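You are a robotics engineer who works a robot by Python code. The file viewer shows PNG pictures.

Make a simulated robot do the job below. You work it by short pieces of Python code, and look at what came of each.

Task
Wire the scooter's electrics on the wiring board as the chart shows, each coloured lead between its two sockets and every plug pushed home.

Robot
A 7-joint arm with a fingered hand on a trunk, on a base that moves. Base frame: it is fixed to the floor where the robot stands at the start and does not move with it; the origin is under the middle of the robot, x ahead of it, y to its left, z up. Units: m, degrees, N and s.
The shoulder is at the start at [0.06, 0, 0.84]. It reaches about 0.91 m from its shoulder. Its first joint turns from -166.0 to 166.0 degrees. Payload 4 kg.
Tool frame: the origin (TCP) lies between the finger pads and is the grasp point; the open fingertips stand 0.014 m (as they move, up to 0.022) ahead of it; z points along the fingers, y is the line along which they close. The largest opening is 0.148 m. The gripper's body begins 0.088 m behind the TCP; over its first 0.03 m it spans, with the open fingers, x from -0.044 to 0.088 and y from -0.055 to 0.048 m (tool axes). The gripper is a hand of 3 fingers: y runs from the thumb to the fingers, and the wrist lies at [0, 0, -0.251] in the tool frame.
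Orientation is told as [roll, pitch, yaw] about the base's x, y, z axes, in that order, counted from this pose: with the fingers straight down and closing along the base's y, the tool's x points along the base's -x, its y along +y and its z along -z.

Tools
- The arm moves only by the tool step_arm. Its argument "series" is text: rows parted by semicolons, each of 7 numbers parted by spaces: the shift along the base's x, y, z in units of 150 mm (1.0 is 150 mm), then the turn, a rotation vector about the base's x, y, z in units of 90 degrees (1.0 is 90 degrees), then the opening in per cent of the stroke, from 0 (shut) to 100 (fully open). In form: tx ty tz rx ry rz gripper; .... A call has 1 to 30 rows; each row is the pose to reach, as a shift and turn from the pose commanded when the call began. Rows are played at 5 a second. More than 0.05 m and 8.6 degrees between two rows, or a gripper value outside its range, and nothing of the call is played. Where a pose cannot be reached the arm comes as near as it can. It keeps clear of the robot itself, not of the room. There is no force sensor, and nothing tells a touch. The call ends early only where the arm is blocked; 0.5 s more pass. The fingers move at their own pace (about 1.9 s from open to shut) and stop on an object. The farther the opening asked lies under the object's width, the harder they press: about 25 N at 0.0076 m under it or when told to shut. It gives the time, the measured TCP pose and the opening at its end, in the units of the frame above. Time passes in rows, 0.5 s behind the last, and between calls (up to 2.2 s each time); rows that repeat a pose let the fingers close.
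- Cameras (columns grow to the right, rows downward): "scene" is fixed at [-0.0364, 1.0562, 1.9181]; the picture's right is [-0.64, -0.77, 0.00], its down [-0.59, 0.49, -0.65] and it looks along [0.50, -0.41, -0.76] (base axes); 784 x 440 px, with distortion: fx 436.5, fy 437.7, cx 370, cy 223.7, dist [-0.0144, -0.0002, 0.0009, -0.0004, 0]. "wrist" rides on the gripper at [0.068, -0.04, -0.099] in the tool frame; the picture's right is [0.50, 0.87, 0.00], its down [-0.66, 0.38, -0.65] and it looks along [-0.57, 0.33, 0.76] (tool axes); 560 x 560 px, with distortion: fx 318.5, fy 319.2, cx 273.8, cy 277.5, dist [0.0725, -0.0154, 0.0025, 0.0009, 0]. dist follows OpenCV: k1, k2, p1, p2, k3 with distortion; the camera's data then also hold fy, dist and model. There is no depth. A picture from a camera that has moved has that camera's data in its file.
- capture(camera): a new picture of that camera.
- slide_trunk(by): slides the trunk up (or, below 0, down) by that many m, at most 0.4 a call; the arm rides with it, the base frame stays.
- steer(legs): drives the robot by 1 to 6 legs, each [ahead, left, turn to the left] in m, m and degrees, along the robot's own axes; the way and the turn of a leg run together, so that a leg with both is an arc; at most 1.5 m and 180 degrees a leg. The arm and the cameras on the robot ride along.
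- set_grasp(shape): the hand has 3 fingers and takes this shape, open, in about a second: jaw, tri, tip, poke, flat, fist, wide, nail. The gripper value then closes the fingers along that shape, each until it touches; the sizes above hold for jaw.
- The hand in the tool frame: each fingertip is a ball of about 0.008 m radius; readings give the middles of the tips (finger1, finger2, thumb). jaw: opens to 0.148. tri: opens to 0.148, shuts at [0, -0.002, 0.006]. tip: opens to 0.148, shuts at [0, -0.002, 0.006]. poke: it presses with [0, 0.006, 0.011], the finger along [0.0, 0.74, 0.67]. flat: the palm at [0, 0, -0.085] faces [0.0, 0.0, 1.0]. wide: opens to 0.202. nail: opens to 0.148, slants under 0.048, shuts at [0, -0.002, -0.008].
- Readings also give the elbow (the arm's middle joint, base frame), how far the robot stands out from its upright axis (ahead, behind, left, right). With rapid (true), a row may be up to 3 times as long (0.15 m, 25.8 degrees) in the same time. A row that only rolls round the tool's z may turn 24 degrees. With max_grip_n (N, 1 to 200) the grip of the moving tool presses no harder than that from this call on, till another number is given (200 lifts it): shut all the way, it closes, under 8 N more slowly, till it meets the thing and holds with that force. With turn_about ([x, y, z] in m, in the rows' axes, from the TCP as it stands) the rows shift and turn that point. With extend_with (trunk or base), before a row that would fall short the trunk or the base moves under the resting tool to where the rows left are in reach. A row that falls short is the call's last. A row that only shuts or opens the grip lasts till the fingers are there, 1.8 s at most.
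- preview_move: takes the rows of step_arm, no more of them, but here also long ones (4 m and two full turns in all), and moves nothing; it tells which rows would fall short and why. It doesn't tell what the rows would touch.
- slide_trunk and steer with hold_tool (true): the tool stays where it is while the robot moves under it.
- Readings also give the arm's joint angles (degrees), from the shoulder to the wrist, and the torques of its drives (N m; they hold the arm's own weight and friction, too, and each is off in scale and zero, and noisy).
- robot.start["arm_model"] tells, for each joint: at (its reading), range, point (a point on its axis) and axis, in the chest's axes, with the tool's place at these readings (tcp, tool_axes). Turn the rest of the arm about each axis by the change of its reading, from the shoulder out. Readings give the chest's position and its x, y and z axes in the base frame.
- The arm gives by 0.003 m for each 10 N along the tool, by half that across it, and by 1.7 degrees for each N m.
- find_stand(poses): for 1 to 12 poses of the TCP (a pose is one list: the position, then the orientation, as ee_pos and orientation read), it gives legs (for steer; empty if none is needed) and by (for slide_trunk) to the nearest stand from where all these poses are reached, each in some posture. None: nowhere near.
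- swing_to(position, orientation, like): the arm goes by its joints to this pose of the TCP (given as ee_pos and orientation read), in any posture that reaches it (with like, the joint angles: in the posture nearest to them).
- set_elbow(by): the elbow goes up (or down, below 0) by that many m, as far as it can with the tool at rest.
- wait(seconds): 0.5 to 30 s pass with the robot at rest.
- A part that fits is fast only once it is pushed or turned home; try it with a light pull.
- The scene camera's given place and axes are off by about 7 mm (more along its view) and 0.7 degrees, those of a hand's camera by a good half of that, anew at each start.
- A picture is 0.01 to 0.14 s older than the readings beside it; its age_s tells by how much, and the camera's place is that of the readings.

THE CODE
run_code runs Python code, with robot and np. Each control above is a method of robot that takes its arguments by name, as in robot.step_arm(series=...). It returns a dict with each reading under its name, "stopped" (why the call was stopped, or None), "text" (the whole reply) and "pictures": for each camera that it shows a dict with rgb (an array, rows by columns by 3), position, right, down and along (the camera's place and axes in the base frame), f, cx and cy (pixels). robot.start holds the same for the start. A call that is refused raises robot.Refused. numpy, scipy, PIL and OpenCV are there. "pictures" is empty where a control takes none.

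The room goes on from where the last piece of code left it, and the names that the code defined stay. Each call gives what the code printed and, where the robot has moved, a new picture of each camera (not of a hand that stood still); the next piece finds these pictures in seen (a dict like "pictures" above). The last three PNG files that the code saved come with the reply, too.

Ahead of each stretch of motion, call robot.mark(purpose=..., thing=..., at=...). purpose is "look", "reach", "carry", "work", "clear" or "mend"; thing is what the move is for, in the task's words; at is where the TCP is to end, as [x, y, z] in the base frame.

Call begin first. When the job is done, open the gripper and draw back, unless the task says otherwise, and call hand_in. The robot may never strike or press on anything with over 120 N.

Request:
begin()

```text
The code runs in /workdir/runs/start0.
time_s: 0.0
ee_pos: [0.2695, -0.1794, 1.0174]
orientation: [0.0, 0.0, 0.0]
opening: 0.1479
shape: jaw
fingertips: [[0.0713, 0.0414, 0.0059], [-0.0709, 0.041, 0.0072], [0.0, -0.082, 0.0056]]
joint angles: [-3.9, -15.6, -32.5, 92.3, -8.4, 100.8, -119.2]
joint torques: [0.23, -1.8, 1.65, -6.56, 0.03, 0.01, -0.01]
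elbow: [0.0011, -0.0231, 1.1704]
trunk travel left (down, up): [-0.275, 0.315]
robot x, y, heading: [-0.0012, -0.0031, -0.1]
stands out: [0.352, 0.285, 0.32, 0.271]
chest position: [0.0009, 0.0004, 0.8397]
chest axes: [[1.0, 0.0, 0.0], [0.0, 1.0, 0.0], [0.0, 0.0, 1.0]]
at 0 s; pictures: scene, wrist
```

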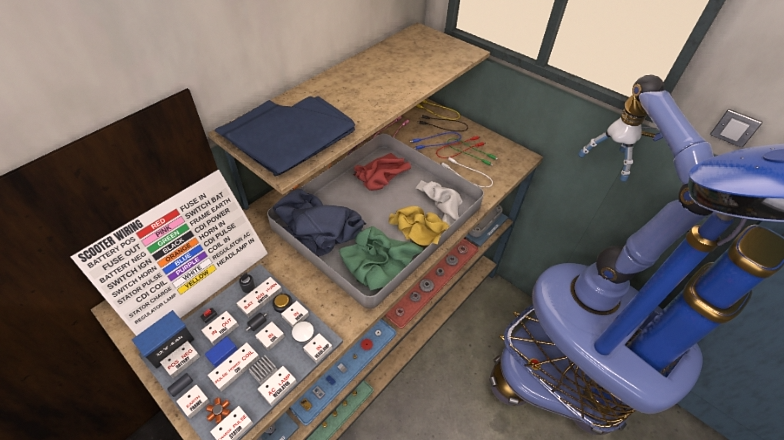

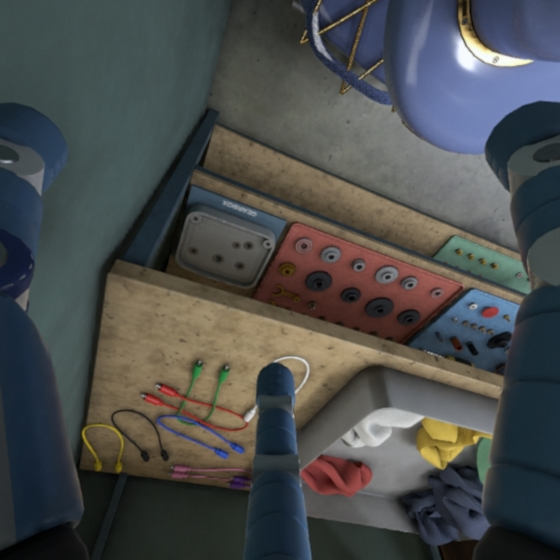

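```python
import numpy as np, cv2, json
from PIL import Image
s=robot.start
for k,v in s.items():
    if k!='pictures': print(k, ':', v)
for c,p in s['pictures'].items():
    print(c,{k:(v if k!='rgb' else v.shape) for k,v in p.items()})
print([m for m in dir(robot) if not m.startswith('_')])
im=s['pictures']['scene']['rgb']
def crop(im,x0,y0,x1,y1,k,name):
    a=cv2.resize(im[y0:y1,x0:x1],None,fx=k,fy=k,interpolation=cv2.INTER_CUBIC)
    Image.fromarray(a).save(name)
crop(im,70,160,350,440,4,'a.png')
crop(im,370,80,550,210,6,'b.png')
crop(s['pictures']['wrist']['rgb'],60,330,340,520,4,'c.png')
```

```text
stopped : None
text : time_s: 0.0
ee_pos: [0.2695, -0.1794, 1.0174]
orientation: [0.0, 0.0, 0.0]
opening: 0.1479
shape: jaw
fingertips: [[0.0713, 0.0414, 0.0059], [-0.0709, 0.041, 0.0072], [0.0, -0.082, 0.0056]]
joint angles: [-3.9, -15.6, -32.5, 92.3, -8.4, 100.8, -119.2]
joint torques: [0.23, -1.8, 1.65, -6.56, 0.03, 0.01, -0.01]
elbow: [0.0011, -0.0231, 1.1704]
trunk travel left (down, up): [-0.275, 0.315]
robot x, y, heading: [-0.0012, -0.0031, -0.1]
stands out: [0.352, 0.285, 0.32, 0.271]
chest position: [0.0009, 0.0004, 0.8397]
chest axes: [[1.0, 0.0, 0.0], [0.0, 1.0, 0.0], [0.0, 0.0, 1.0]]
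time_s : 0.0
ee_pos : [0.2695, -0.1794, 1.0174]
orientation : [0.0, 0.0, 0.0]
opening : 0.1479
shape : jaw
fingertips : [[0.0713, 0.0414, 0.0059], [-0.0709, 0.041, 0.0072], [0.0, -0.082, 0.0056]]
joint angles : [-3.9, -15.6, -32.5, 92.3, -8.4, 100.8, -119.2]
joint torques : [0.23, -1.8, 1.65, -6.56, 0.03, 0.01, -0.01]
elbow : [0.0011, -0.0231, 1.1704]
trunk travel left (down, up) : [-0.275, 0.315]
robot x, y, heading : [-0.0012, -0.0031, -0.1]
stands out : [0.352, 0.285, 0.32, 0.271]
chest position : [0.0009, 0.0004, 0.8397]
chest axes : [[1.0, 0.0, 0.0], [0.0, 1.0, 0.0], [0.0, 0.0, 1.0]]
arm_model : {'at': [-3.93, -15.6, -32.45, 92.31, -8.44, 100.83, -119.15], 'range': [[-164.0, 164.0], [-84.0, 118.0], [-147.0, 147.0], [2.0, 147.0], [-164.0, 164.0], [-115.0, 115.0], [-172.0, 172.0]], 'point': [[0.06, 0.0, -0.1617], [0.06, 0.0, 0.0002], [0.0329, -0.0019, 0.0975], [0.0007, -0.0238, 0.3327], [0.0809, -0.0746, 0.3876], [0.2696, -0.1799, 0.4289], [0.2696, -0.1799, 0.3589]], 'axis': [[0.0, 0.0, -1.0], [-0.0686, 0.9976, 0.0], [-0.2682, -0.0185, 0.9632], [0.4577, 0.8773, 0.1443], [0.8578, -0.4784, 0.1879], [0.4871, 0.8733, 0.0001], [0.0, 0.0001, -1.0]], 'slides': [False, False, False, False, False, False, False], 'tcp': [0.2696, -0.1798, 0.1782], 'tool_axes': [[-1.0, 0.0, 0.0], [0.0, 1.0, 0.0001], [0.0, 0.0001, -1.0]]}
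scene {'position': array([-0.0364,  1.0562,  1.9181]), 'right': array([-0.6409, -0.7676,  0.    ]), 'down': array([-0.5857,  0.489 , -0.6465]), 'along': array([ 0.4962, -0.4143, -0.763 ]), 'f': 436.5, 'cx': 370.0, 'cy': 223.7, 'fy': 437.7, 'dist': array([-0.0144, -0.0002,  0.0009, -0.0004,  0.    ]), 'model': 'radial', 'age_s': 0.083, 'rgb': (440, 784, 3)}
wrist {'position': array([ 0.2013, -0.2196,  1.1175]), 'right': array([-0.4985,  0.8669, -0.0023]), 'down': array([0.6549, 0.3783, 0.6542]), 'along': array([ 0.568 ,  0.3246, -0.7564]), 'f': 318.5, 'cx': 273.8, 'cy': 277.5, 'fy': 319.2, 'dist': array([ 0.0725, -0.0154,  0.0025,  0.0009,  0.    ]), 'model': 'radial', 'age_s': 0.045, 'rgb': (560, 560, 3)}
['Refused', 'start']
at 0 s; pictures: a.png, b.png, c.png
```

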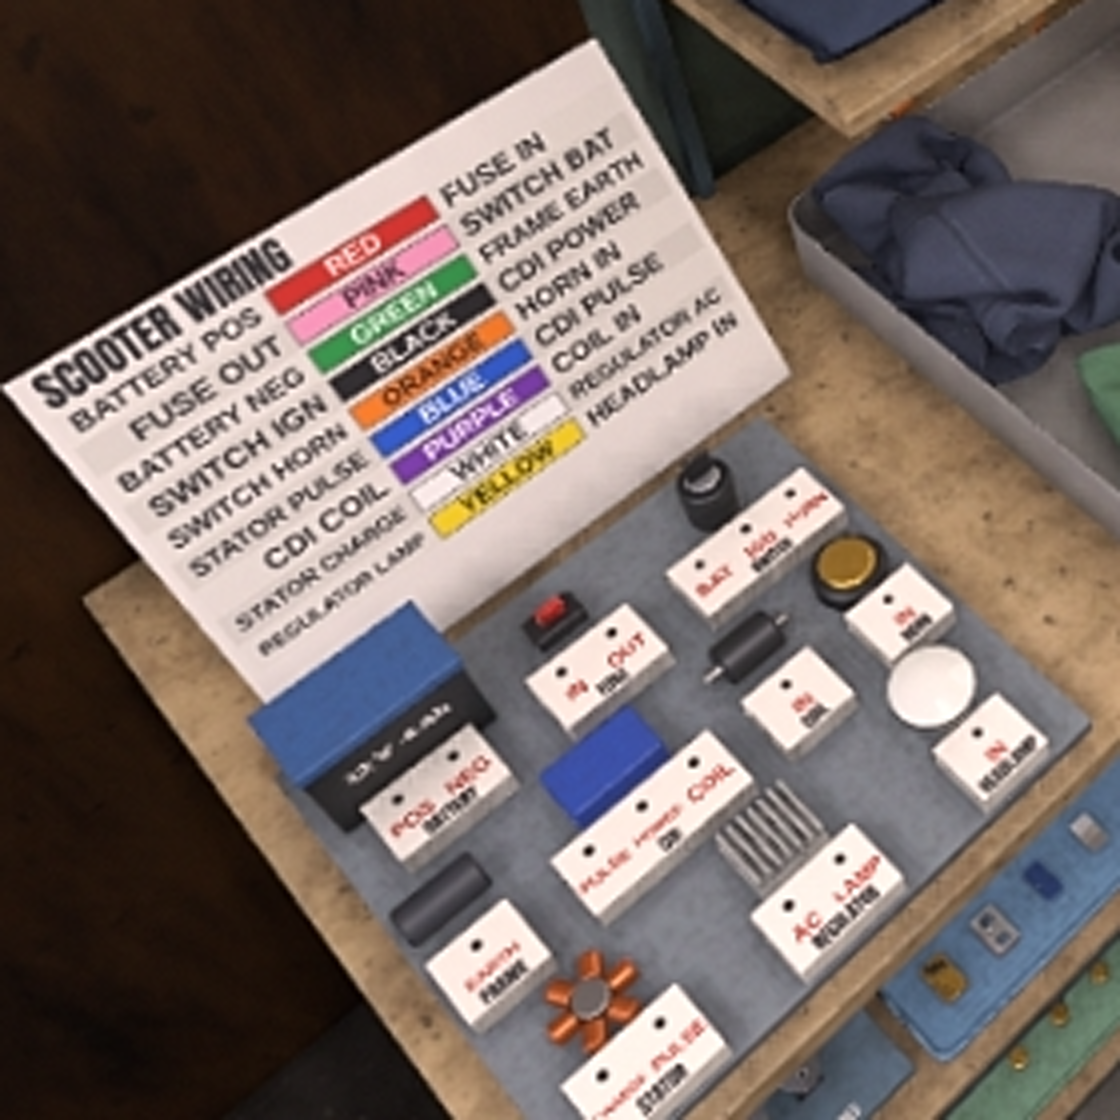

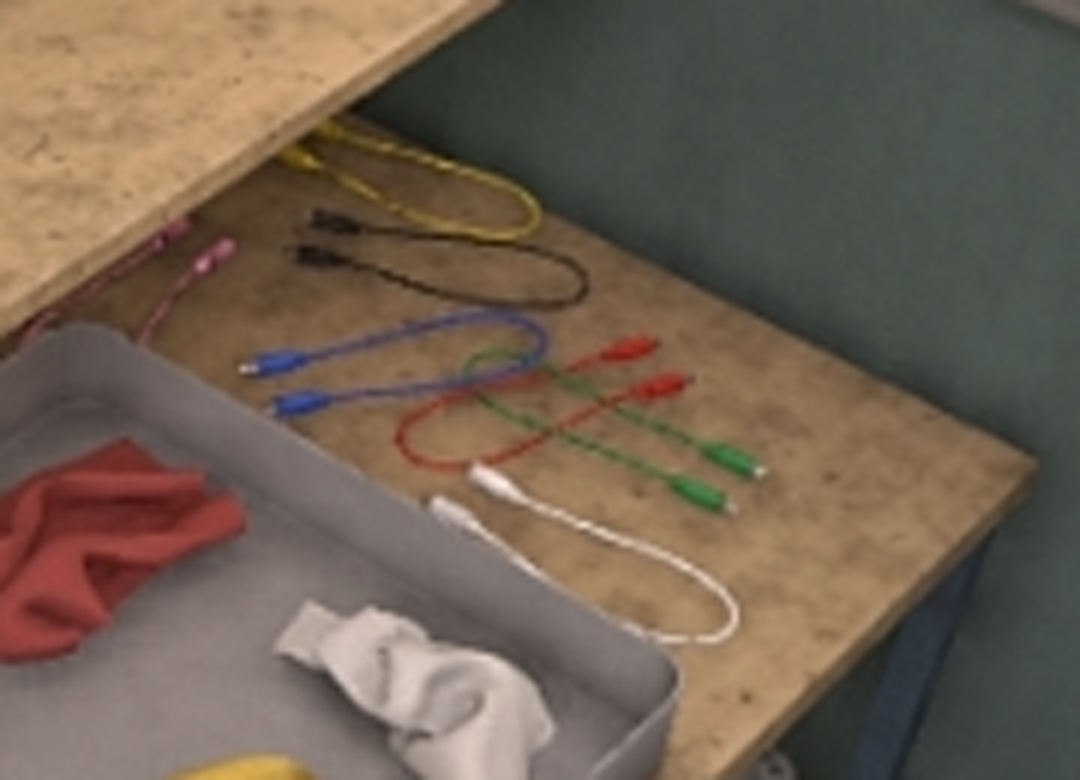

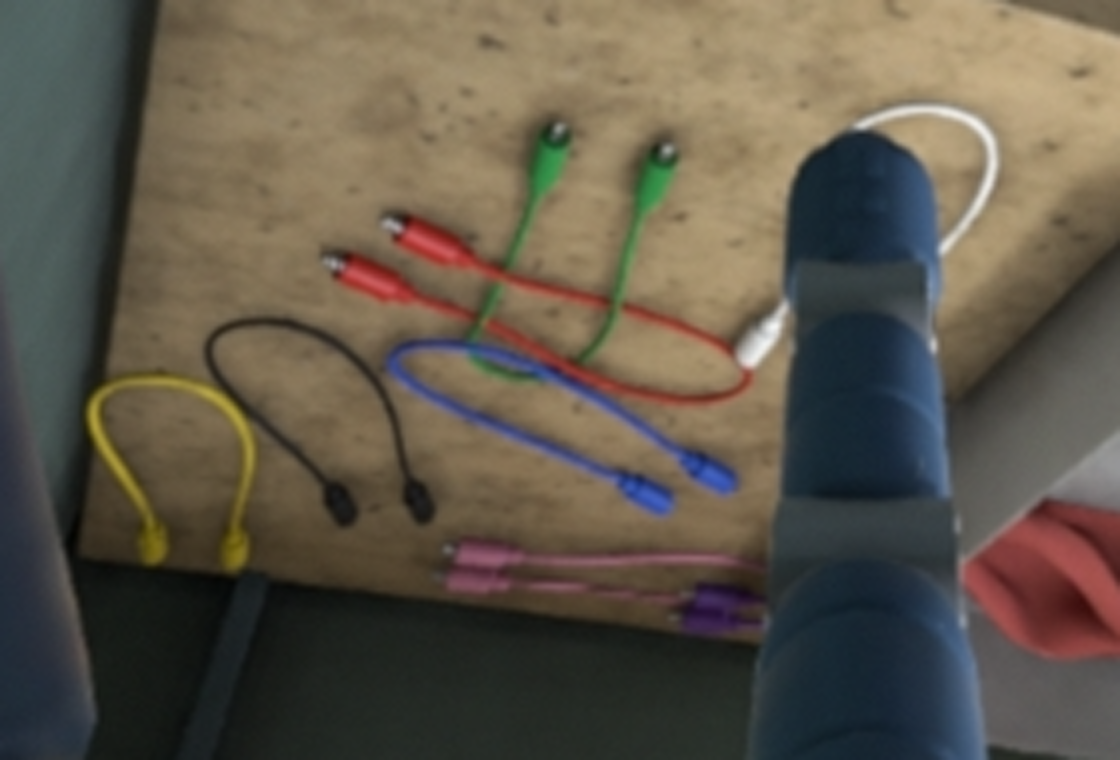

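```python
def ray(p,u,v):
    K=np.array([[p['f'],0,p['cx']],[0,p['fy'],p['cy']],[0,0,1.]])
    n=cv2.undistortPoints(np.array([[[u,v]]],float),K,np.array(p['dist'],float))[0,0]
    d=n[0]*np.array(p['right'])+n[1]*np.array(p['down'])+np.array(p['along'])
    return np.array(p['position'],float),d/np.linalg.norm(d)
def onz(p,u,v,z):
    o,d=ray(p,u,v); return o+d*(z-o[2])/d[2]
def tri(obs):
    A=np.zeros((3,3));b=np.zeros(3);rs=[]
    for p,u,v in obs:
        o,d=ray(p,u,v);M=np.eye(3)-np.outer(d,d);A+=M;b+=M@o;rs.append((o,M))
    x=np.linalg.solve(A,b)
    return x,[float(np.linalg.norm(M@(x-o))) for o,M in rs]
def proj(p,X):
    X=np.atleast_2d(np.array(X,float))
    R=np.array([p['right'],p['down'],p['along']])
    K=np.array([[p['f'],0,p['cx']],[0,p['fy'],p['cy']],[0,0,1.]])
    c=(X-np.array(p['position']))@R.T
    return cv2.projectPoints(c,np.zeros(3),np.zeros(3),K,np.array(p['dist'],float))[0][:,0]
S0=s['pictures']['scene'];W0=s['pictures']['wrist']
np.set_printoptions(precision=4,suppress=True,linewidth=160)
def b2(x,y): return (370+(x+.5)/6-.5,80+(y+.5)/6-.5)
def c2(x,y): return (60+(x+.5)/4-.5,330+(y+.5)/4-.5)
pairs={'g1':((760,470),(557,131)),'g2':((730,507),(665,152)),'r1':((660,343),(330,262)),'r2':((690,378),(390,222)),'b1':((275,363),(648,493)),'b2':((300,402),(712,473)),'k1':((335,222),(342,503)),'k2':((320,256),(420,500)),'w':((490,480),(760,342))}
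for k,(a,b) in pairs.items():
    print(k,tri([(S0,*b2(*a)),(W0,*c2(*b))]))
print('corner',tri([(S0,*b2(1038,462)),(W0,108,273)]))
crop(W0['rgb'],0,0,560,560,2,'a.png')
crop(S0['rgb'],180,0,580,320,3,'b.png')
```

```text
g1 (array([ 0.6191, -0.1097,  0.8292]), [0.003136370663443272, 0.003136370663443273])
g2 (array([ 0.6093, -0.0686,  0.8298]), [0.003974450818759293, 0.003974450818759158])
r1 (array([ 0.7426, -0.158 ,  0.832 ]), [0.005615222721606271, 0.005615222721606037])
r2 (array([ 0.7064, -0.1455,  0.8305]), [0.004385399871180765, 0.004385399871180899])
b1 (array([0.8897, 0.0515, 0.8325]), [0.0058347932165972605, 0.00583479321659709])
b2 (array([0.8488, 0.0689, 0.8342]), [0.0050199218595215435, 0.005019921859521675])
k1 (array([ 0.9727, -0.086 ,  0.8333]), [0.006393951816311516, 0.0063939518163115255])
k2 (array([ 0.9521, -0.0512,  0.833 ]), [0.006187507947859071, 0.006187507947859281])
w (array([0.7198, 0.0296, 0.8323]), [0.0040250647332051295, 0.0040250647332051685])
corner (array([ 0.5187, -0.2675,  0.8153]), [0.0030793304977536165, 0.0030793304977535818])
at 0 s; pictures: a.png, b.png
```

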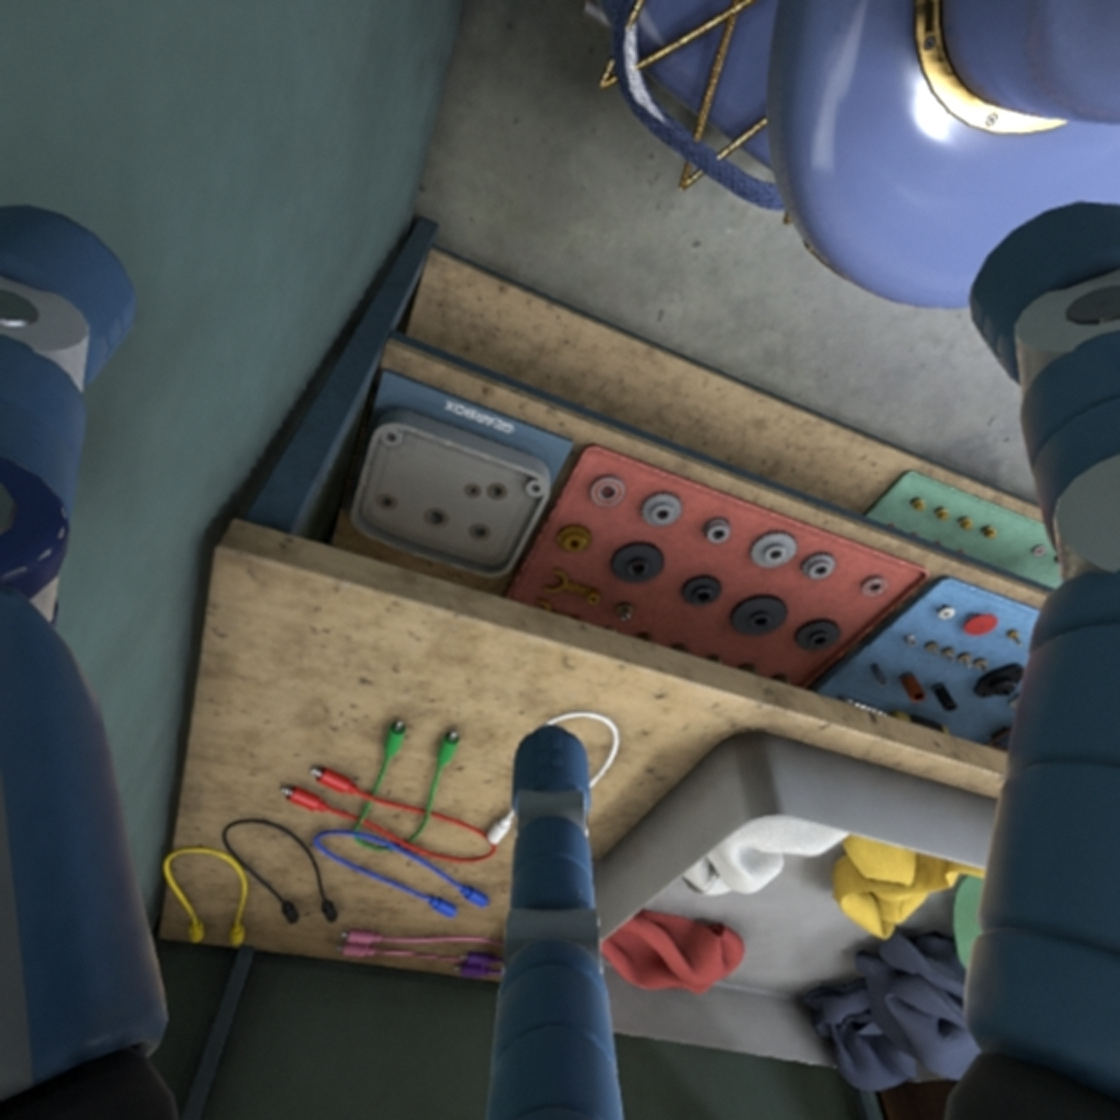

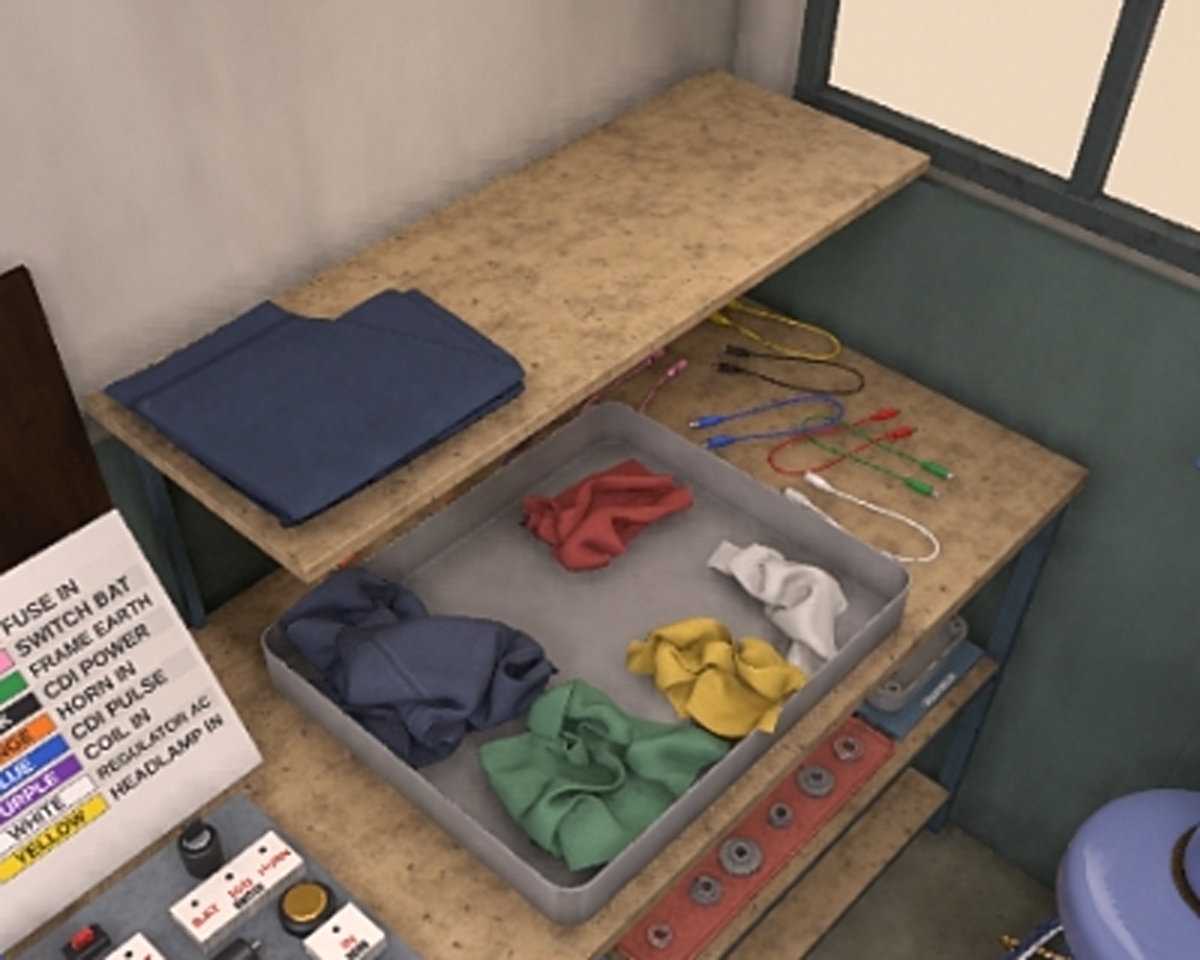

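```python
def s3(x,y): return (180+(x+.5)/3-.5,(y+.5)/3-.5)
def a2(x,y): return (70+(x+.5)/4-.5,160+(y+.5)/4-.5)
Z=0.82
print('bench FR',onz(S0,*b2(1038,462),Z),onz(W0,108,273,Z))
print('bench BR',onz(W0,*c2(80,555),Z))
print('bench back',onz(W0,*c2(750,640),Z),onz(S0,*s3(205,625),Z))
print('bench BL',onz(S0,*a2(85,600),Z),'left edge',onz(S0,*a2(450,1118),Z))
print('front edge',onz(S0,*a2(700,1118),Z),onz(S0,*a2(1118,750),Z),onz(S0,*s3(900,640),Z))
for z in (1.1,1.15,1.2,1.25,1.3):
    print(z,'shelf',[onz(S0,*s3(*q),z) for q in [(88,402),(305,572),(928,158),(716,72)]])
for z in (0.88,.9,.92):
    print(z,'tub',[onz(S0,*s3(*q),z) for q in [(262,635),(565,893),(912,575),(610,402)]], onz(W0,375,366,z))
print('tub bottom',onz(S0,*s3(570,922),Z),onz(S0,*s3(275,690),Z))
socks={'BAT_POS':(397,799),'BAT_NEG':(453,756),'FUSE_IN':(558,671),'FUSE_OUT':(611,633),'SW_BAT':(699,565),'SW_IGN':(745,528),'SW_HORN':(790,493),'EARTH':(476,945),'CDI_PULSE':(588,850),'CDI_POWER':(642,806),'CDI_COIL':(693,762),'COIL_IN':(786,685),'HORN_IN':(888,598),'ST_CHARGE':(602,1076),'ST_PULSE':(659,1023),'REG_AC':(788,905),'REG_LAMP':(839,859),'LAMP_IN':(977,733)}
for k,q in socks.items(): print(k,onz(S0,*a2(*q),0.85))
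for k,q in {'y1':(152,545),'y2':(236,548),'k1':(342,503),'p1':(480,553),'p2':(475,578),'v1':(715,598),'v2':(705,618)}.items(): print(k,onz(W0,*c2(*q),0.827))
print('orange',onz(S0,*s3(348,565),.825),onz(S0,*s3(447,497),.825))
crop(S0['rgb'],260,120,400,220,8,'b.png')
```

```text
bench FR [ 0.5133 -0.2582  0.82  ] [ 0.5179 -0.2682  0.82  ]
bench BR [ 1.1643 -0.1932  0.82  ]
bench back [1.1158 0.2219 0.82  ] [0.9976 0.7338 0.82  ]
bench BL [0.9414 1.2727 0.82  ] left edge [0.4544 1.2178 0.82  ]
front edge [0.3611 1.1052 0.82  ] [0.3837 0.7778 0.82  ] [0.477  0.1459 0.82  ]
1.1 shelf [array([1.0735, 0.7555, 1.1   ]), array([0.733 , 0.7173, 1.1   ]), array([ 0.8499, -0.2576,  1.1   ]), array([ 1.1811, -0.2147,  1.1   ])]
1.15 shelf [array([1.0056, 0.7739, 1.15  ]), array([0.686, 0.738, 1.15 ]), array([ 0.7957, -0.1773,  1.15  ]), array([ 1.1067, -0.1371,  1.15  ])]
1.2 shelf [array([0.9378, 0.7922, 1.2   ]), array([0.6389, 0.7587, 1.2   ]), array([ 0.7416, -0.097 ,  1.2   ]), array([ 1.0323, -0.0594,  1.2   ])]
1.25 shelf [array([0.87  , 0.8106, 1.25  ]), array([0.5919, 0.7795, 1.25  ]), array([ 0.6874, -0.0167,  1.25  ]), array([0.9579, 0.0183, 1.25  ])]
1.3 shelf [array([0.8021, 0.829 , 1.3   ]), array([0.5449, 0.8002, 1.3   ]), array([0.6332, 0.0636, 1.3   ]), array([0.8835, 0.096 , 1.3   ])]
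0.88 tub [array([0.8894, 0.712 , 0.88  ]), array([0.4406, 0.665 , 0.88  ]), array([0.5043, 0.1115, 0.88  ]), array([0.9487, 0.1697, 0.88  ])] [0.4438 0.0675 0.88  ]
0.9 tub [array([0.8715, 0.7186, 0.9   ]), array([0.4315, 0.6725, 0.9   ]), array([0.4939, 0.1297, 0.9   ]), array([0.9297, 0.1867, 0.9   ])] [0.4234 0.0433 0.9   ]
0.92 tub [array([0.8537, 0.7253, 0.92  ]), array([0.4223, 0.6801, 0.92  ]), array([0.4835, 0.1479, 0.92  ]), array([0.9107, 0.2038, 0.92  ])] [0.4029 0.0192 0.92  ]
tub bottom [0.441  0.6588 0.82  ] [0.8645 0.7232 0.82  ]
BAT_POS [0.64   1.1587 0.85  ]
BAT_NEG [0.6444 1.1188 0.85  ]
FUSE_IN [0.6559 1.0388 0.85  ]
FUSE_OUT [0.6587 0.9982 0.85  ]
SW_BAT [0.6669 0.926  0.85  ]
SW_IGN [0.6724 0.886  0.85  ]
SW_HORN [0.6772 0.8462 0.85  ]
EARTH [0.5221 1.1597 0.85  ]
CDI_PULSE [0.532  1.0803 0.85  ]
CDI_POWER [0.5359 1.0406 0.85  ]
CDI_COIL [0.5413 1.0011 0.85  ]
COIL_IN [0.5494 0.9268 0.85  ]
HORN_IN [0.5606 0.8388 0.85  ]
ST_CHARGE [0.4061 1.1361 0.85  ]
ST_PULSE [0.4113 1.0966 0.85  ]
REG_AC [0.4225 1.0021 0.85  ]
REG_LAMP [0.4269 0.9628 0.85  ]
LAMP_IN [0.4403 0.8488 0.85  ]
y1 [ 1.11   -0.1613  0.827 ]
y2 [ 1.0945 -0.1189  0.827 ]
k1 [ 1.0069 -0.0835  0.827 ]
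p1 [1.0399 0.0067 0.827 ]
p2 [1.0778 0.0171 0.827 ]
v1 [1.0388 0.1588 0.827 ]
v2 [1.0728 0.1683 0.827 ]
orange [0.9689 0.5584 0.825 ] [0.9894 0.399  0.825 ]
at 0 s; pictures: b.png
```

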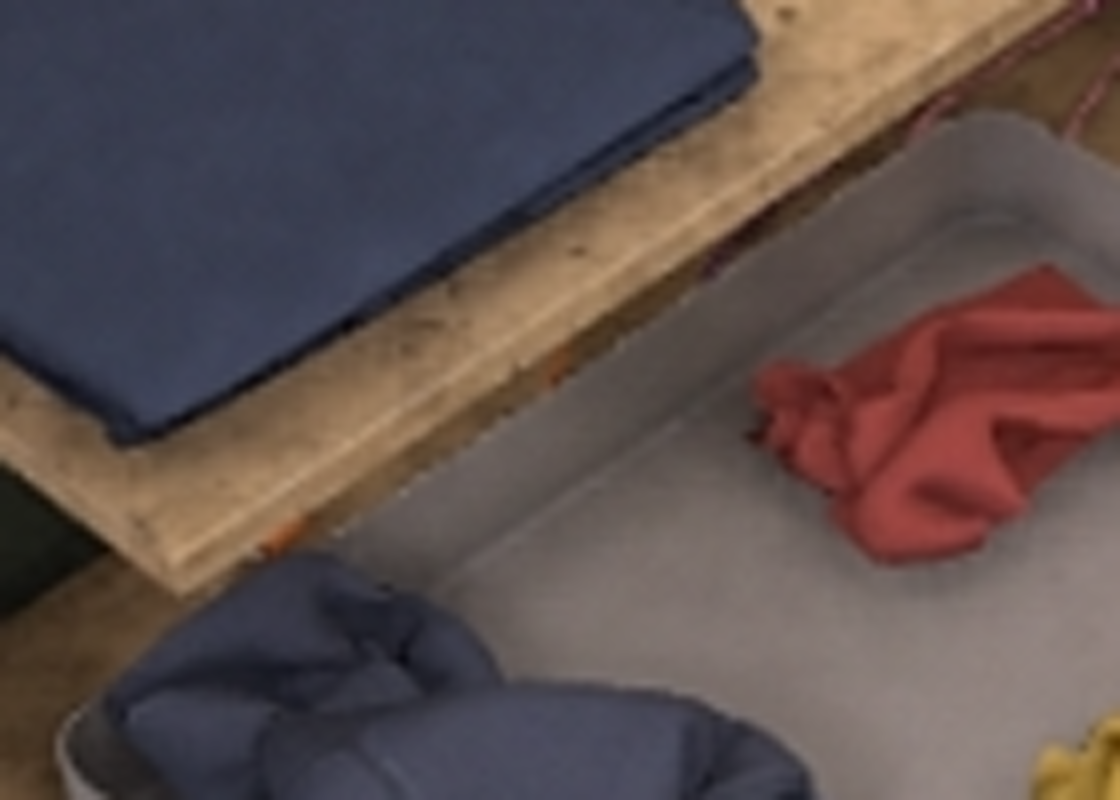

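```python
crop(S0['rgb'],560,60,720,220,6,'a.png')
crop(S0['rgb'],470,60,784,440,3,'b.png')
from scipy.spatial.transform import Rotation as Rot
R0=np.array([[-1,0,0],[0,1,0],[0,0,-1.]])
def o2R(o): return Rot.from_euler('xyz',o,degrees=True).as_matrix()@R0
def R2o(R): return Rot.from_matrix(R@R0.T).as_euler('xyz',degrees=True)
AM=s['arm_model']
def fk(q,chest=np.zeros(3),Rc=np.eye(3)):
    R=np.eye(3);t=np.zeros(3);pts=[];axs=[]
    for i in range(7):
        p=R@np.array(AM['point'][i])+t; a=R@np.array(AM['axis'][i]); a/=np.linalg.norm(a)
        pts.append(Rc@p+chest);axs.append(Rc@a)
        Q=Rot.from_rotvec(a*np.radians(q[i]-AM['at'][i])).as_matrix()
        R=Q@R;t=Q@(t-p)+p
    return Rc@(R@np.array(AM['tcp'])+t)+chest,Rc@R@np.array(AM['tool_axes']).T,np.array(pts),np.array(axs)
print(fk([0,0,0,0,0,0,0]))
print(fk([0,90,0,0,0,0,0])[2])
```

```text
(array([ 0.0601, -0.0001,  0.9109]), array([[ 0.    , -1.    ,  0.0001],
       [ 1.    ,  0.    , -0.0001],
       [ 0.0001,  0.0001,  1.    ]]), array([[ 0.06  ,  0.    , -0.1617],
       [ 0.06  ,  0.    ,  0.0002],
       [ 0.06  , -0.    ,  0.1012],
       [ 0.0966, -0.0001,  0.3368],
       [ 0.0601, -0.    ,  0.4402],
       [ 0.0601, -0.0001,  0.6602],
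       [ 0.0601, -0.0001,  0.7302]]), array([[ 0.    ,  0.    , -1.    ],
       [-0.0001,  1.    ,  0.    ],
       [ 0.0001, -0.0001,  1.    ],
       [-0.    ,  1.    ,  0.0001],
       [ 0.    , -0.    ,  1.    ],
       [ 0.    ,  1.    ,  0.0001],
       [ 0.0001, -0.0001,  1.    ]]))
[[ 0.06    0.     -0.1617]
 [ 0.06    0.      0.0002]
 [ 0.161  -0.      0.0002]
 [ 0.3966 -0.     -0.0364]
 [ 0.5     0.      0.0001]
 [ 0.72   -0.      0.0001]
 [ 0.79   -0.      0.0001]]
at 0 s; pictures: a.png, b.png
```

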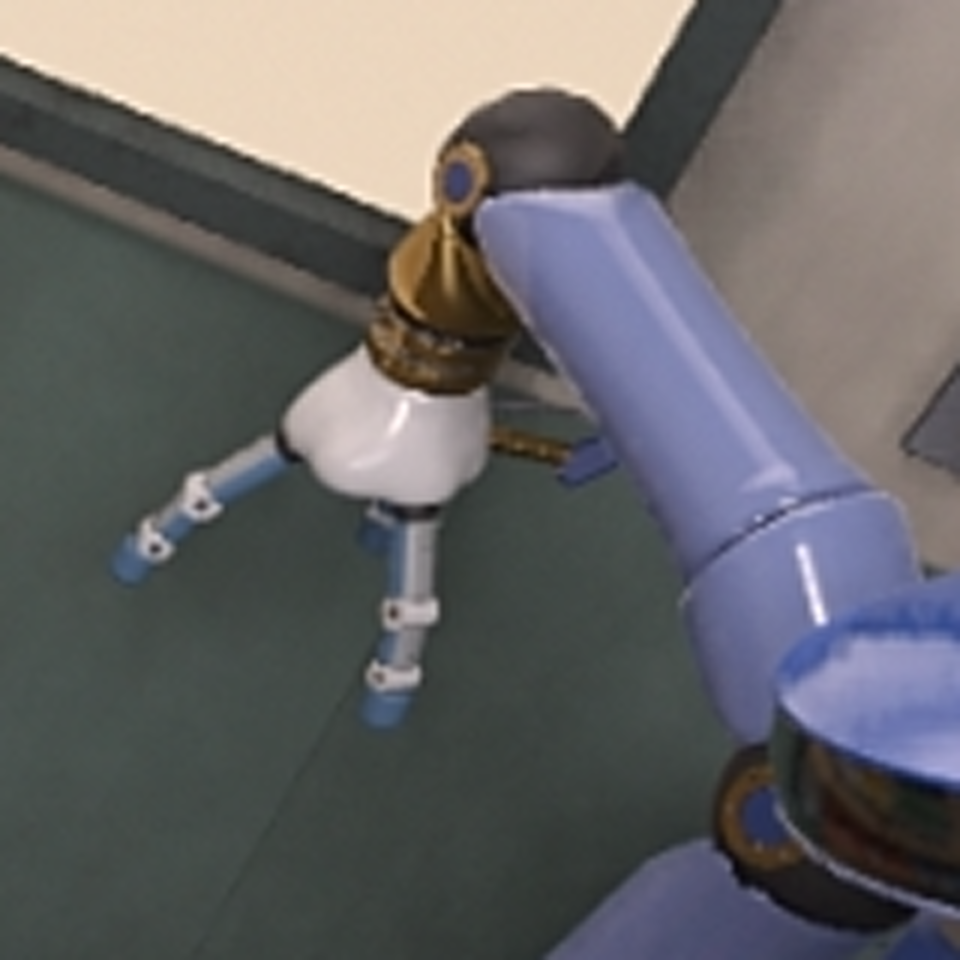

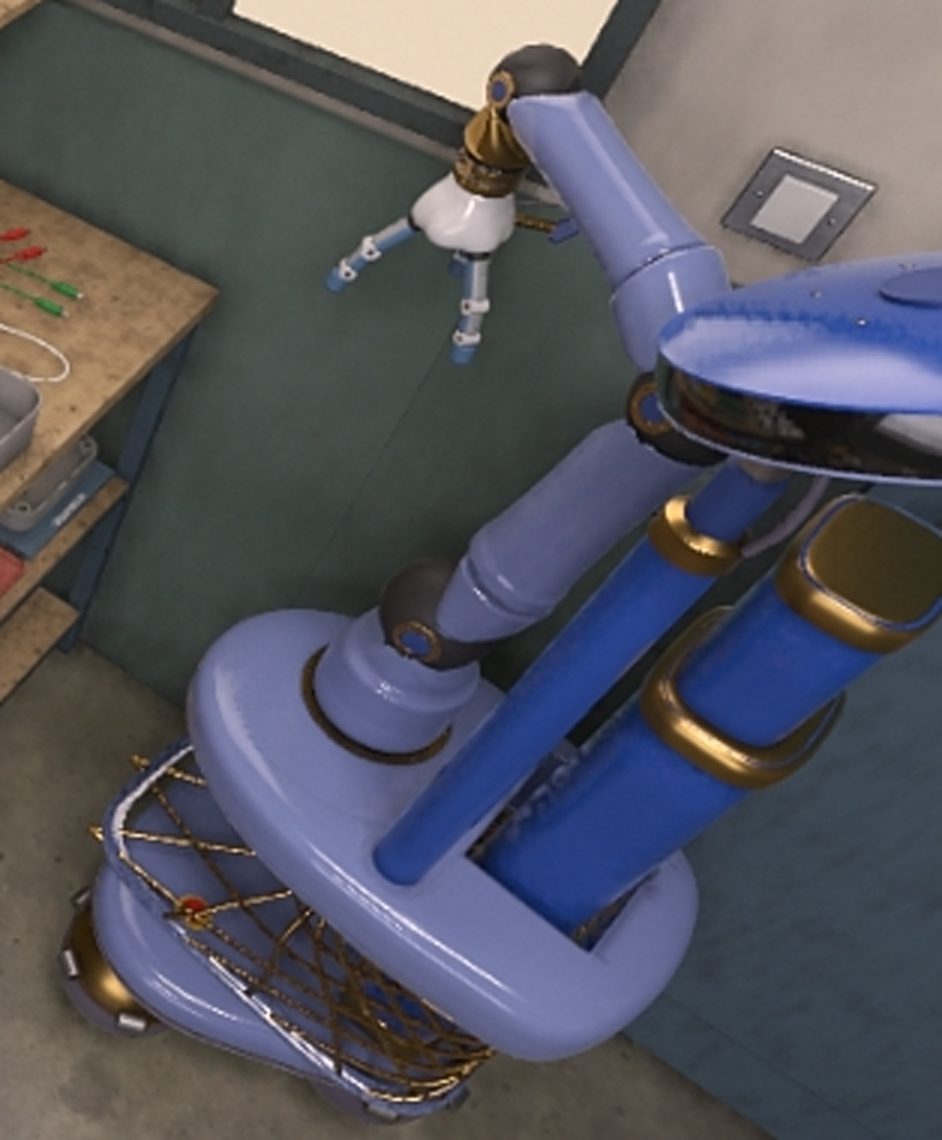

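```python
from scipy.spatial.transform import Slerp
BA=np.radians(6.4); BO=np.array([0.515,-0.260,0.0])
U=np.array([np.cos(BA),np.sin(BA),0]);V=np.array([-np.sin(BA),np.cos(BA),0]);UP=np.array([0,0,1.])
def toB(p): p=np.array(p,float)-BO; return np.array([p@U,p@V,p[2]])
def frB(u,v,z): return BO+u*U+v*V+z*UP
def r3(x,y): return (470+(x+.5)/3-.5,60+(y+.5)/3-.5)
print('wheel',onz(S0,*r3(65,965),0.07),onz(S0,*r3(130,1025),0.07),onz(S0,*r3(380,1115),0.07))
for z in (.3,.4,.5): print('cage',z,onz(S0,*r3(95,832),z),onz(S0,*r3(137,762),z),onz(W0,303,42,z),onz(W0,341,93,z))
print('plat',[onz(S0,*r3(*q),0.66) for q in [(190,700),(230,630),(300,610),(350,930),(540,1058),(690,930)]])
print('plat w',[onz(W0,*q,0.66) for q in [(387,50),(420,135),(480,152)]])
for z in (1.10,1.12,1.14):
    print(z,'shelf',[toB(onz(S0,*s3(*q),z)) for q in [(88,402),(305,572),(928,158),(716,72)]])
for z in (0.88,.9):
    print(z,'tub',[toB(onz(S0,*s3(*q),z)) for q in [(262,635),(565,893),(912,575),(610,402)]])
for k,q in socks.items(): print(k,toB(onz(S0,*a2(*q),0.85)))
print('red',[onz(S0,*b2(*q),0.827) for q in [(692,377),(635,396),(662,342),(605,357)]])
print('red',[onz(W0,*c2(*q),0.827) for q in [(385,220),(478,262),(325,260),(415,297)]])
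print('lower shelf',toB(onz(S0,*s3(997,668),0.5)),toB(onz(S0,*s3(948,795),0.15)),toB(onz(S0,*s3(935,832),0.0)))
```

```text
wheel [0.1605 0.2181 0.07  ] [0.0483 0.2138 0.07  ] [-0.2399  0.0526  0.07  ]
cage 0.3 [0.2263 0.1538 0.3   ] [0.2557 0.0273 0.3   ] [ 0.2373 -0.1329  0.3   ] [ 0.2696 -0.0101  0.3   ]
cage 0.4 [0.2101 0.2095 0.4   ] [0.2376 0.0909 0.4   ] [ 0.2329 -0.1435  0.4   ] [ 0.2613 -0.0357  0.4   ]
cage 0.5 [0.1938 0.2653 0.5   ] [0.2196 0.1544 0.5   ] [ 0.2285 -0.1541  0.5   ] [ 0.2529 -0.0613  0.5   ]
plat [array([0.2011, 0.1489, 0.66  ]), array([0.2285, 0.036 , 0.66  ]), array([ 0.1924, -0.0511,  0.66  ]), array([-0.0611,  0.2431,  0.66  ]), array([-0.2442,  0.2145,  0.66  ]), array([-0.2801, -0.0163,  0.66  ])]
plat w [array([ 0.1805, -0.083 ,  0.66  ]), array([0.2271, 0.0205, 0.66  ]), array([0.2041, 0.1086, 0.66  ])]
1.1 shelf [array([0.6682, 0.9469, 1.1   ]), array([0.3256, 0.9469, 1.1   ]), array([ 0.3331, -0.035 ,  1.1   ]), array([ 0.667 , -0.0293,  1.1   ])]
1.12 shelf [array([0.642 , 0.9572, 1.12  ]), array([0.3078, 0.9573, 1.12  ]), array([ 0.3151, -0.0006,  1.12  ]), array([0.6409, 0.0049, 1.12  ])]
1.14 shelf [array([0.6159, 0.9676, 1.14  ]), array([0.29  , 0.9676, 1.14  ]), array([0.2972, 0.0337, 1.14  ]), array([0.6148, 0.0391, 1.14  ])]
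0.88 tub [array([0.4804, 0.9242, 0.88  ]), array([0.0292, 0.9275, 0.88  ]), array([0.0308, 0.3704, 0.88  ]), array([0.4789, 0.3786, 0.88  ])]
0.9 tub [array([0.4634, 0.9328, 0.9   ]), array([0.0209, 0.936 , 0.9   ]), array([0.0225, 0.3896, 0.9   ]), array([0.4619, 0.3977, 0.9   ])]
BAT_POS [0.2824 1.396  0.85  ]
BAT_NEG [0.2823 1.3558 0.85  ]
FUSE_IN [0.2848 1.275  0.85  ]
FUSE_OUT [0.283  1.2343 0.85  ]
SW_BAT [0.2832 1.1617 0.85  ]
SW_IGN [0.2842 1.1213 0.85  ]
SW_HORN [0.2845 1.0813 0.85  ]
EARTH [0.1653 1.4101 0.85  ]
CDI_PULSE [0.1663 1.3301 0.85  ]
CDI_POWER [0.1658 1.2902 0.85  ]
CDI_COIL [0.1667 1.2503 0.85  ]
COIL_IN [0.1665 1.1755 0.85  ]
HORN_IN [0.1678 1.0869 0.85  ]
ST_CHARGE [0.0474 1.3996 0.85  ]
ST_PULSE [0.0481 1.3597 0.85  ]
REG_AC [0.0488 1.2646 0.85  ]
REG_LAMP [0.0487 1.225  0.85  ]
LAMP_IN [0.0493 1.1102 0.85  ]
red [array([ 0.7041, -0.1457,  0.827 ]), array([ 0.7151, -0.1026,  0.827 ]), array([ 0.7403, -0.1581,  0.827 ]), array([ 0.754 , -0.1175,  0.827 ])]
red [array([ 0.7203, -0.1478,  0.827 ]), array([ 0.7338, -0.1032,  0.827 ]), array([ 0.7628, -0.1606,  0.827 ]), array([ 0.7751, -0.1176,  0.827 ])]
lower shelf [-0.004   0.0758  0.5   ] [0.005  0.0496 0.15  ] [0.0124 0.0198 0.    ]
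at 0 s; pictures: none, as the robot has not moved
```

```python
ST=dict(s); LOG=[]; PICS=[]
def upd(r):
    global ST
    ST={**ST,**{k:v for k,v in r.items() if k!='pictures'}}
    LOG.append({k:v for k,v in r.items() if k not in('pictures','text')})
    return r
def P(): return np.array(ST['ee_pos'],float)
def RR(): return o2R(ST['orientation'])
GRIP=100.
def show(r=None):
    print('t',ST['time_s'],'stopped',ST['stopped'],'pos',ST['ee_pos'],'B',toB(P()),'ori',ST['orientation'],'open',ST['opening'])
    print('  q',ST['joint angles'],'tq',ST['joint torques'],'elbowB',toB(ST['elbow']),'chest',ST['chest position'],ST['robot x, y, heading'])
    print('  tips',ST['fingertips'])
def snap(cam='wrist',tag=''):
    r=robot.capture(camera=cam); upd(r); p=dict(r['pictures'][cam]); p['P']=P();p['R']=RR();p['tips']=np.array(ST['fingertips']);p['tag']=tag;p['cam']=cam;p['base']=ST['robot x, y, heading']
    PICS.append(p); return p
def path(wps,v=0.035,w=7.0,blend=0.03,p0=None,Rs=None,g0=None):
    """wps: list of (pos,R,grip); gives a list of (pos,R,grip) rows, eased and with rounded corners"""
    p0=P() if p0 is None else p0; Rs=RR() if Rs is None else Rs; g0=GRIP if g0 is None else g0
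    ps=[p0];Rl=[Rs];gs=[g0]
    for p,R,g in wps:
        ps.append(ps[-1] if p is None else np.array(p,float));Rl.append(Rl[-1] if R is None else R);gs.append(gs[-1] if g is None else g)
    T=[0]
    for i in range(1,len(ps)):
        a=np.degrees(Rot.from_matrix(Rl[i]@Rl[i-1].T).magnitude())
        T.append(T[-1]+max(np.linalg.norm(ps[i]-ps[i-1])/v,a/w,0.05))
    T=np.array(T);L=T[-1]
    sl=Slerp(T,Rot.from_matrix(np.array(Rl)));ps=np.array(ps)
    n=int(np.ceil(L))+ (2 if L>2 else 1 if L>0.6 else 0)
    wts=np.ones(n)
    if n>=3: wts[0]=wts[-1]=0.4
    if n>=6: wts[0]=wts[-1]=0.3;wts[1]=wts[-2]=0.7
    tt=np.cumsum(wts)/wts.sum()*L
    out=[]
    for t in tt:
        h=max(min(blend/v,t,L-t),0);ts=np.clip(t+h*np.linspace(-1,1,9),0,L)
        p=np.array([np.interp(ts,T,ps[:,k]).mean() for k in range(3)])
        out.append((p,sl(ts).mean().as_matrix(),float(np.interp(t,T,gs))))
    return out
def series(rows,p0,Rs):
    return '; '.join(' '.join('%.5f'%x for x in list((p-p0)/0.15)+list(np.degrees(Rot.from_matrix(R@Rs.T).as_rotvec())/90))+' %.2f'%g for p,R,g in rows)
def play(rows,**kw):
    global GRIP
    p0,Rs=P(),RR()
    for i in range(0,len(rows),30):
        ch=rows[i:i+30]
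        r=upd(robot.step_arm(series=series(ch,p0,Rs),**kw)); GRIP=ch[-1][2]
        p0,Rs=ch[-1][0],ch[-1][1]
        if r['stopped']: print('STOPPED',r['stopped']);break
    return r
def go(wps,v=0.035,w=7.0,blend=0.03,**kw): return play(path(wps,v,w,blend),**kw)
def prev(wps):
    rows=[];p,R=P(),RR()
    for a,b,g in wps:
        p=p if a is None else np.array(a);R=R if b is None else b;rows.append((p,R,GRIP))
    return robot.preview_move(series=series(rows,P(),RR()))['text']
def pct(m): return float(np.clip(m/0.148*100,0,100))
LIM=np.array(AM['range'])
def chestof(base,z):
    return np.array([base[0],base[1],z]),Rot.from_euler('z',base[2],degrees=True).as_matrix()
def ik(p,R,q0,ch,Rc,it=60):
    q=np.array(q0,float)
    for _ in range(it):
        x,Rx,pts,axs=fk(q,ch,Rc)
        e=np.r_[p-x,0.25*Rot.from_matrix(R@Rx.T).as_rotvec()]
        if np.linalg.norm(e)<2e-4: break
        J=np.array([np.r_[np.cross(axs[i],x-pts[i]),0.25*axs[i]] for i in range(7)]).T
        dq=np.degrees(J.T@np.linalg.solve(J@J.T+1e-4*np.eye(6),e)); dq*=min(1,10/np.abs(dq).max())
        q=np.clip(q+dq,LIM[:,0],LIM[:,1])
    return q,np.linalg.norm(e),pts
def Rgrasp(a,theta,odd='T'):
    """plug axis a (level, to the pin); hand z makes theta with it; the odd finger is on top"""
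    a=np.array(a,float);a/=np.linalg.norm(a);th=np.radians(theta)
    up=UP-a*(a@UP);up/=np.linalg.norm(up)
    z=a*np.cos(th)-up*np.sin(th); t=a*np.sin(th)+up*np.cos(th)
    tl={'T':np.array([0,-1.,0]),'F1':np.array([.8660254,.5,0]),'F2':np.array([-.8660254,.5,0])}[odd]
    A=np.array([t,np.cross(z,t),z]).T; Bm=np.array([tl,np.cross([0,0,1],tl),[0,0,1]]).T
    return A@Bm.T
ared=np.array([-0.27,-0.963,0]); Rg=Rgrasp(ared,57); print(R2o(Rg))
b=frB(-0.34,0.36,0); print(b)
ch,Rc=chestof([b[0],b[1],6.4],0.84)
q=ST['joint angles']
for p,R in [(frB(0.05,0.15,1.0),Rgrasp(ared,80)),(frB(0.2,0.15,0.89),Rg),(frB(0.214,0.112,0.83),Rg)]:
    q,e,pts=ik(p,R,q,ch,Rc);print(q,e,toB(pts[3]),toB(pts[5]))
```

```text
[-33.       0.     -15.6621]
[0.137  0.0599 0.    ]
[ -2.1928   6.4219 -32.0559  77.5119  -6.5371  95.6663 -98.3224] 3.640720977469561e-06 [-0.2109  0.3432  1.1712] [0.0663 0.1903 1.2469]
[ -7.4655  34.9983 -29.0376  64.4689 -16.7307  87.0612 -84.0327] 6.052434265618365e-05 [-0.0603  0.3708  1.0976] [0.2512 0.2765 1.1003]
[ -3.1816  40.5043 -28.5219  66.0418 -15.1718  79.0187 -84.2992] 0.00011327492006973986 [-0.0363  0.356   1.0753] [0.2652 0.2385 1.0402]
at 0 s; pictures: none, as the robot has not moved
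```

```python
W0=dict(W0);W0['P']=P();W0['R']=RR();W0['tips']=np.array(ST['fingertips']);W0['tag']='start';W0['cam']='wrist';PICS.append(W0)
robot.mark(purpose='reach',thing='red lead, first plug',at=frB(0.214,0.112,0.83).tolist())
r=upd(robot.steer(legs=[[0.14,0.055,6.4]]));show();print(list(r['pictures']))
p1=snap()
r=go([(frB(0.07,0.16,0.95),Rgrasp(ared,65),pct(0.036))]);show();print(list(r['pictures']))
p2=snap()
Image.fromarray(p1['rgb']).save('a.png')
```

```text
t 1.7 stopped None pos [0.4257, -0.0873, 1.018] B [-0.0695  0.1816  1.018 ] ori [0.0, 0.0, 6.1] open 0.1479
  q [-3.9, -15.6, -32.4, 92.3, -8.4, 100.8, -119.2] tq [0.38, -1.88, 1.42, -6.49, 0.01, 0.01, 0.02] elbowB [-0.3343  0.3411  1.1736] chest [0.14, 0.0641, 0.8392] [0.1409, 0.0622, 6.1]
  tips [[0.0713, 0.0414, 0.0059], [-0.0709, 0.041, 0.0072], [0.0, -0.082, 0.0056]]
[]
t 3.5 stopped None pos [0.5671, -0.0929, 0.9496] B [0.0704 0.1603 0.9496] ori [-25.0, -0.3, -15.8] open 0.0677
  q [-6.0, 7.2, -23.2, 88.6, -22.1, 87.1, -83.6] tq [0.49, -6.21, -0.55, -7.04, -0.22, 0.24, -0.05] elbowB [-0.2018  0.3559  1.1716] chest [0.1381, 0.0627, 0.8401] [0.1404, 0.0619, 6.1]
  tips [[0.0318, 0.0184, 0.0066], [-0.0317, 0.0172, 0.006], [-0.0003, -0.0468, 0.0061]]
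[]
at 4 s; pictures: scene, wrist, a.png
```

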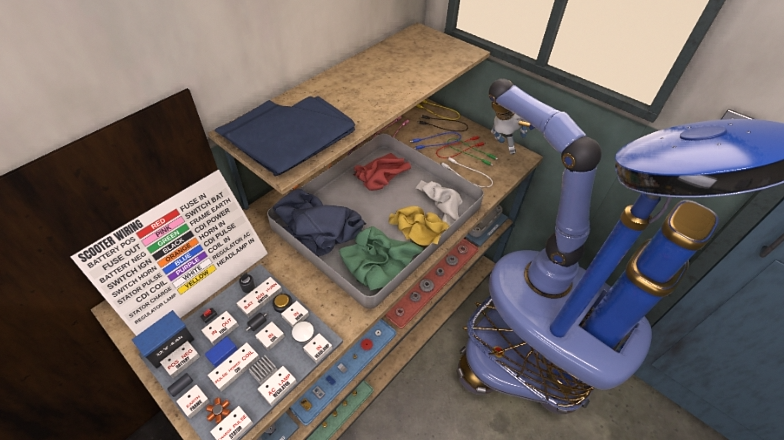

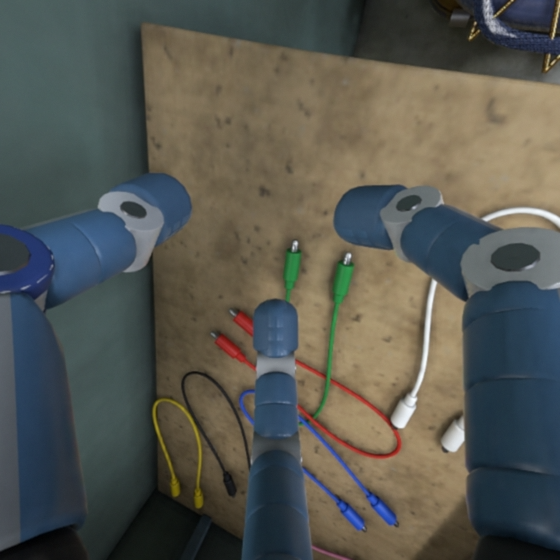

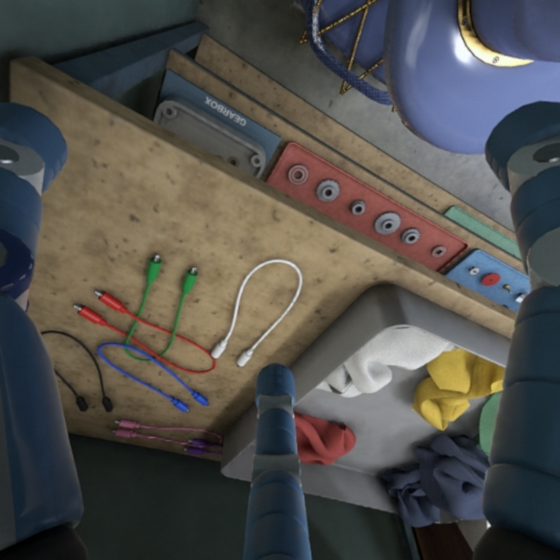

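```python
p3=snap();show()
def grid(p,x0,y0,x1,y1,k,name,step=10,marks=None):
    im=p['rgb'] if isinstance(p,dict) else p
    a=cv2.resize(im[y0:y1,x0:x1],None,fx=k,fy=k,interpolation=cv2.INTER_CUBIC).copy()
    for x in range((x0//step+1)*step,x1,step):
        X=int((x-x0+.5)*k);cv2.line(a,(X,0),(X,8),(255,255,0),1);cv2.line(a,(X,a.shape[0]-8),(X,a.shape[0]),(255,255,0),1)
        if x%(2*step)==0: cv2.putText(a,str(x),(X-14,22),0,0.42,(255,255,0),1)
    for y in range((y0//step+1)*step,y1,step):
        Y=int((y-y0+.5)*k);cv2.line(a,(0,Y),(8,Y),(255,255,0),1);cv2.line(a,(a.shape[1]-8,Y),(a.shape[1],Y),(255,255,0),1)
        if y%(2*step)==0: cv2.putText(a,str(y),(10,Y+4),0,0.42,(255,255,0),1)
    if marks is not None:
        for m in marks: cv2.drawMarker(a,(int((m[0]-x0+.5)*k),int((m[1]-y0+.5)*k)),(0,255,255),cv2.MARKER_CROSS,10,1)
    if name: Image.fromarray(a).save(name)
    return a
tp=P()+(RR()@p3['tips'].T).T
grid(p3,150,160,400,410,4,'a.png',marks=proj(p3,tp))
grid(p1,60,240,300,440,4,'b.png')
```

```text
t 3.5 stopped None pos [0.5671, -0.0929, 0.9496] B [0.0704 0.1603 0.9496] ori [-25.0, -0.3, -15.8] open 0.0677
  q [-6.0, 7.2, -23.2, 88.6, -22.1, 87.1, -83.6] tq [0.49, -6.21, -0.55, -7.04, -0.22, 0.24, -0.05] elbowB [-0.2018  0.3559  1.1716] chest [0.1381, 0.0627, 0.8401] [0.1404, 0.0619, 6.1]
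  tips [[0.0318, 0.0184, 0.0066], [-0.0317, 0.0172, 0.006], [-0.0003, -0.0468, 0.0061]]
at 4 s; pictures: a.png, b.png
```

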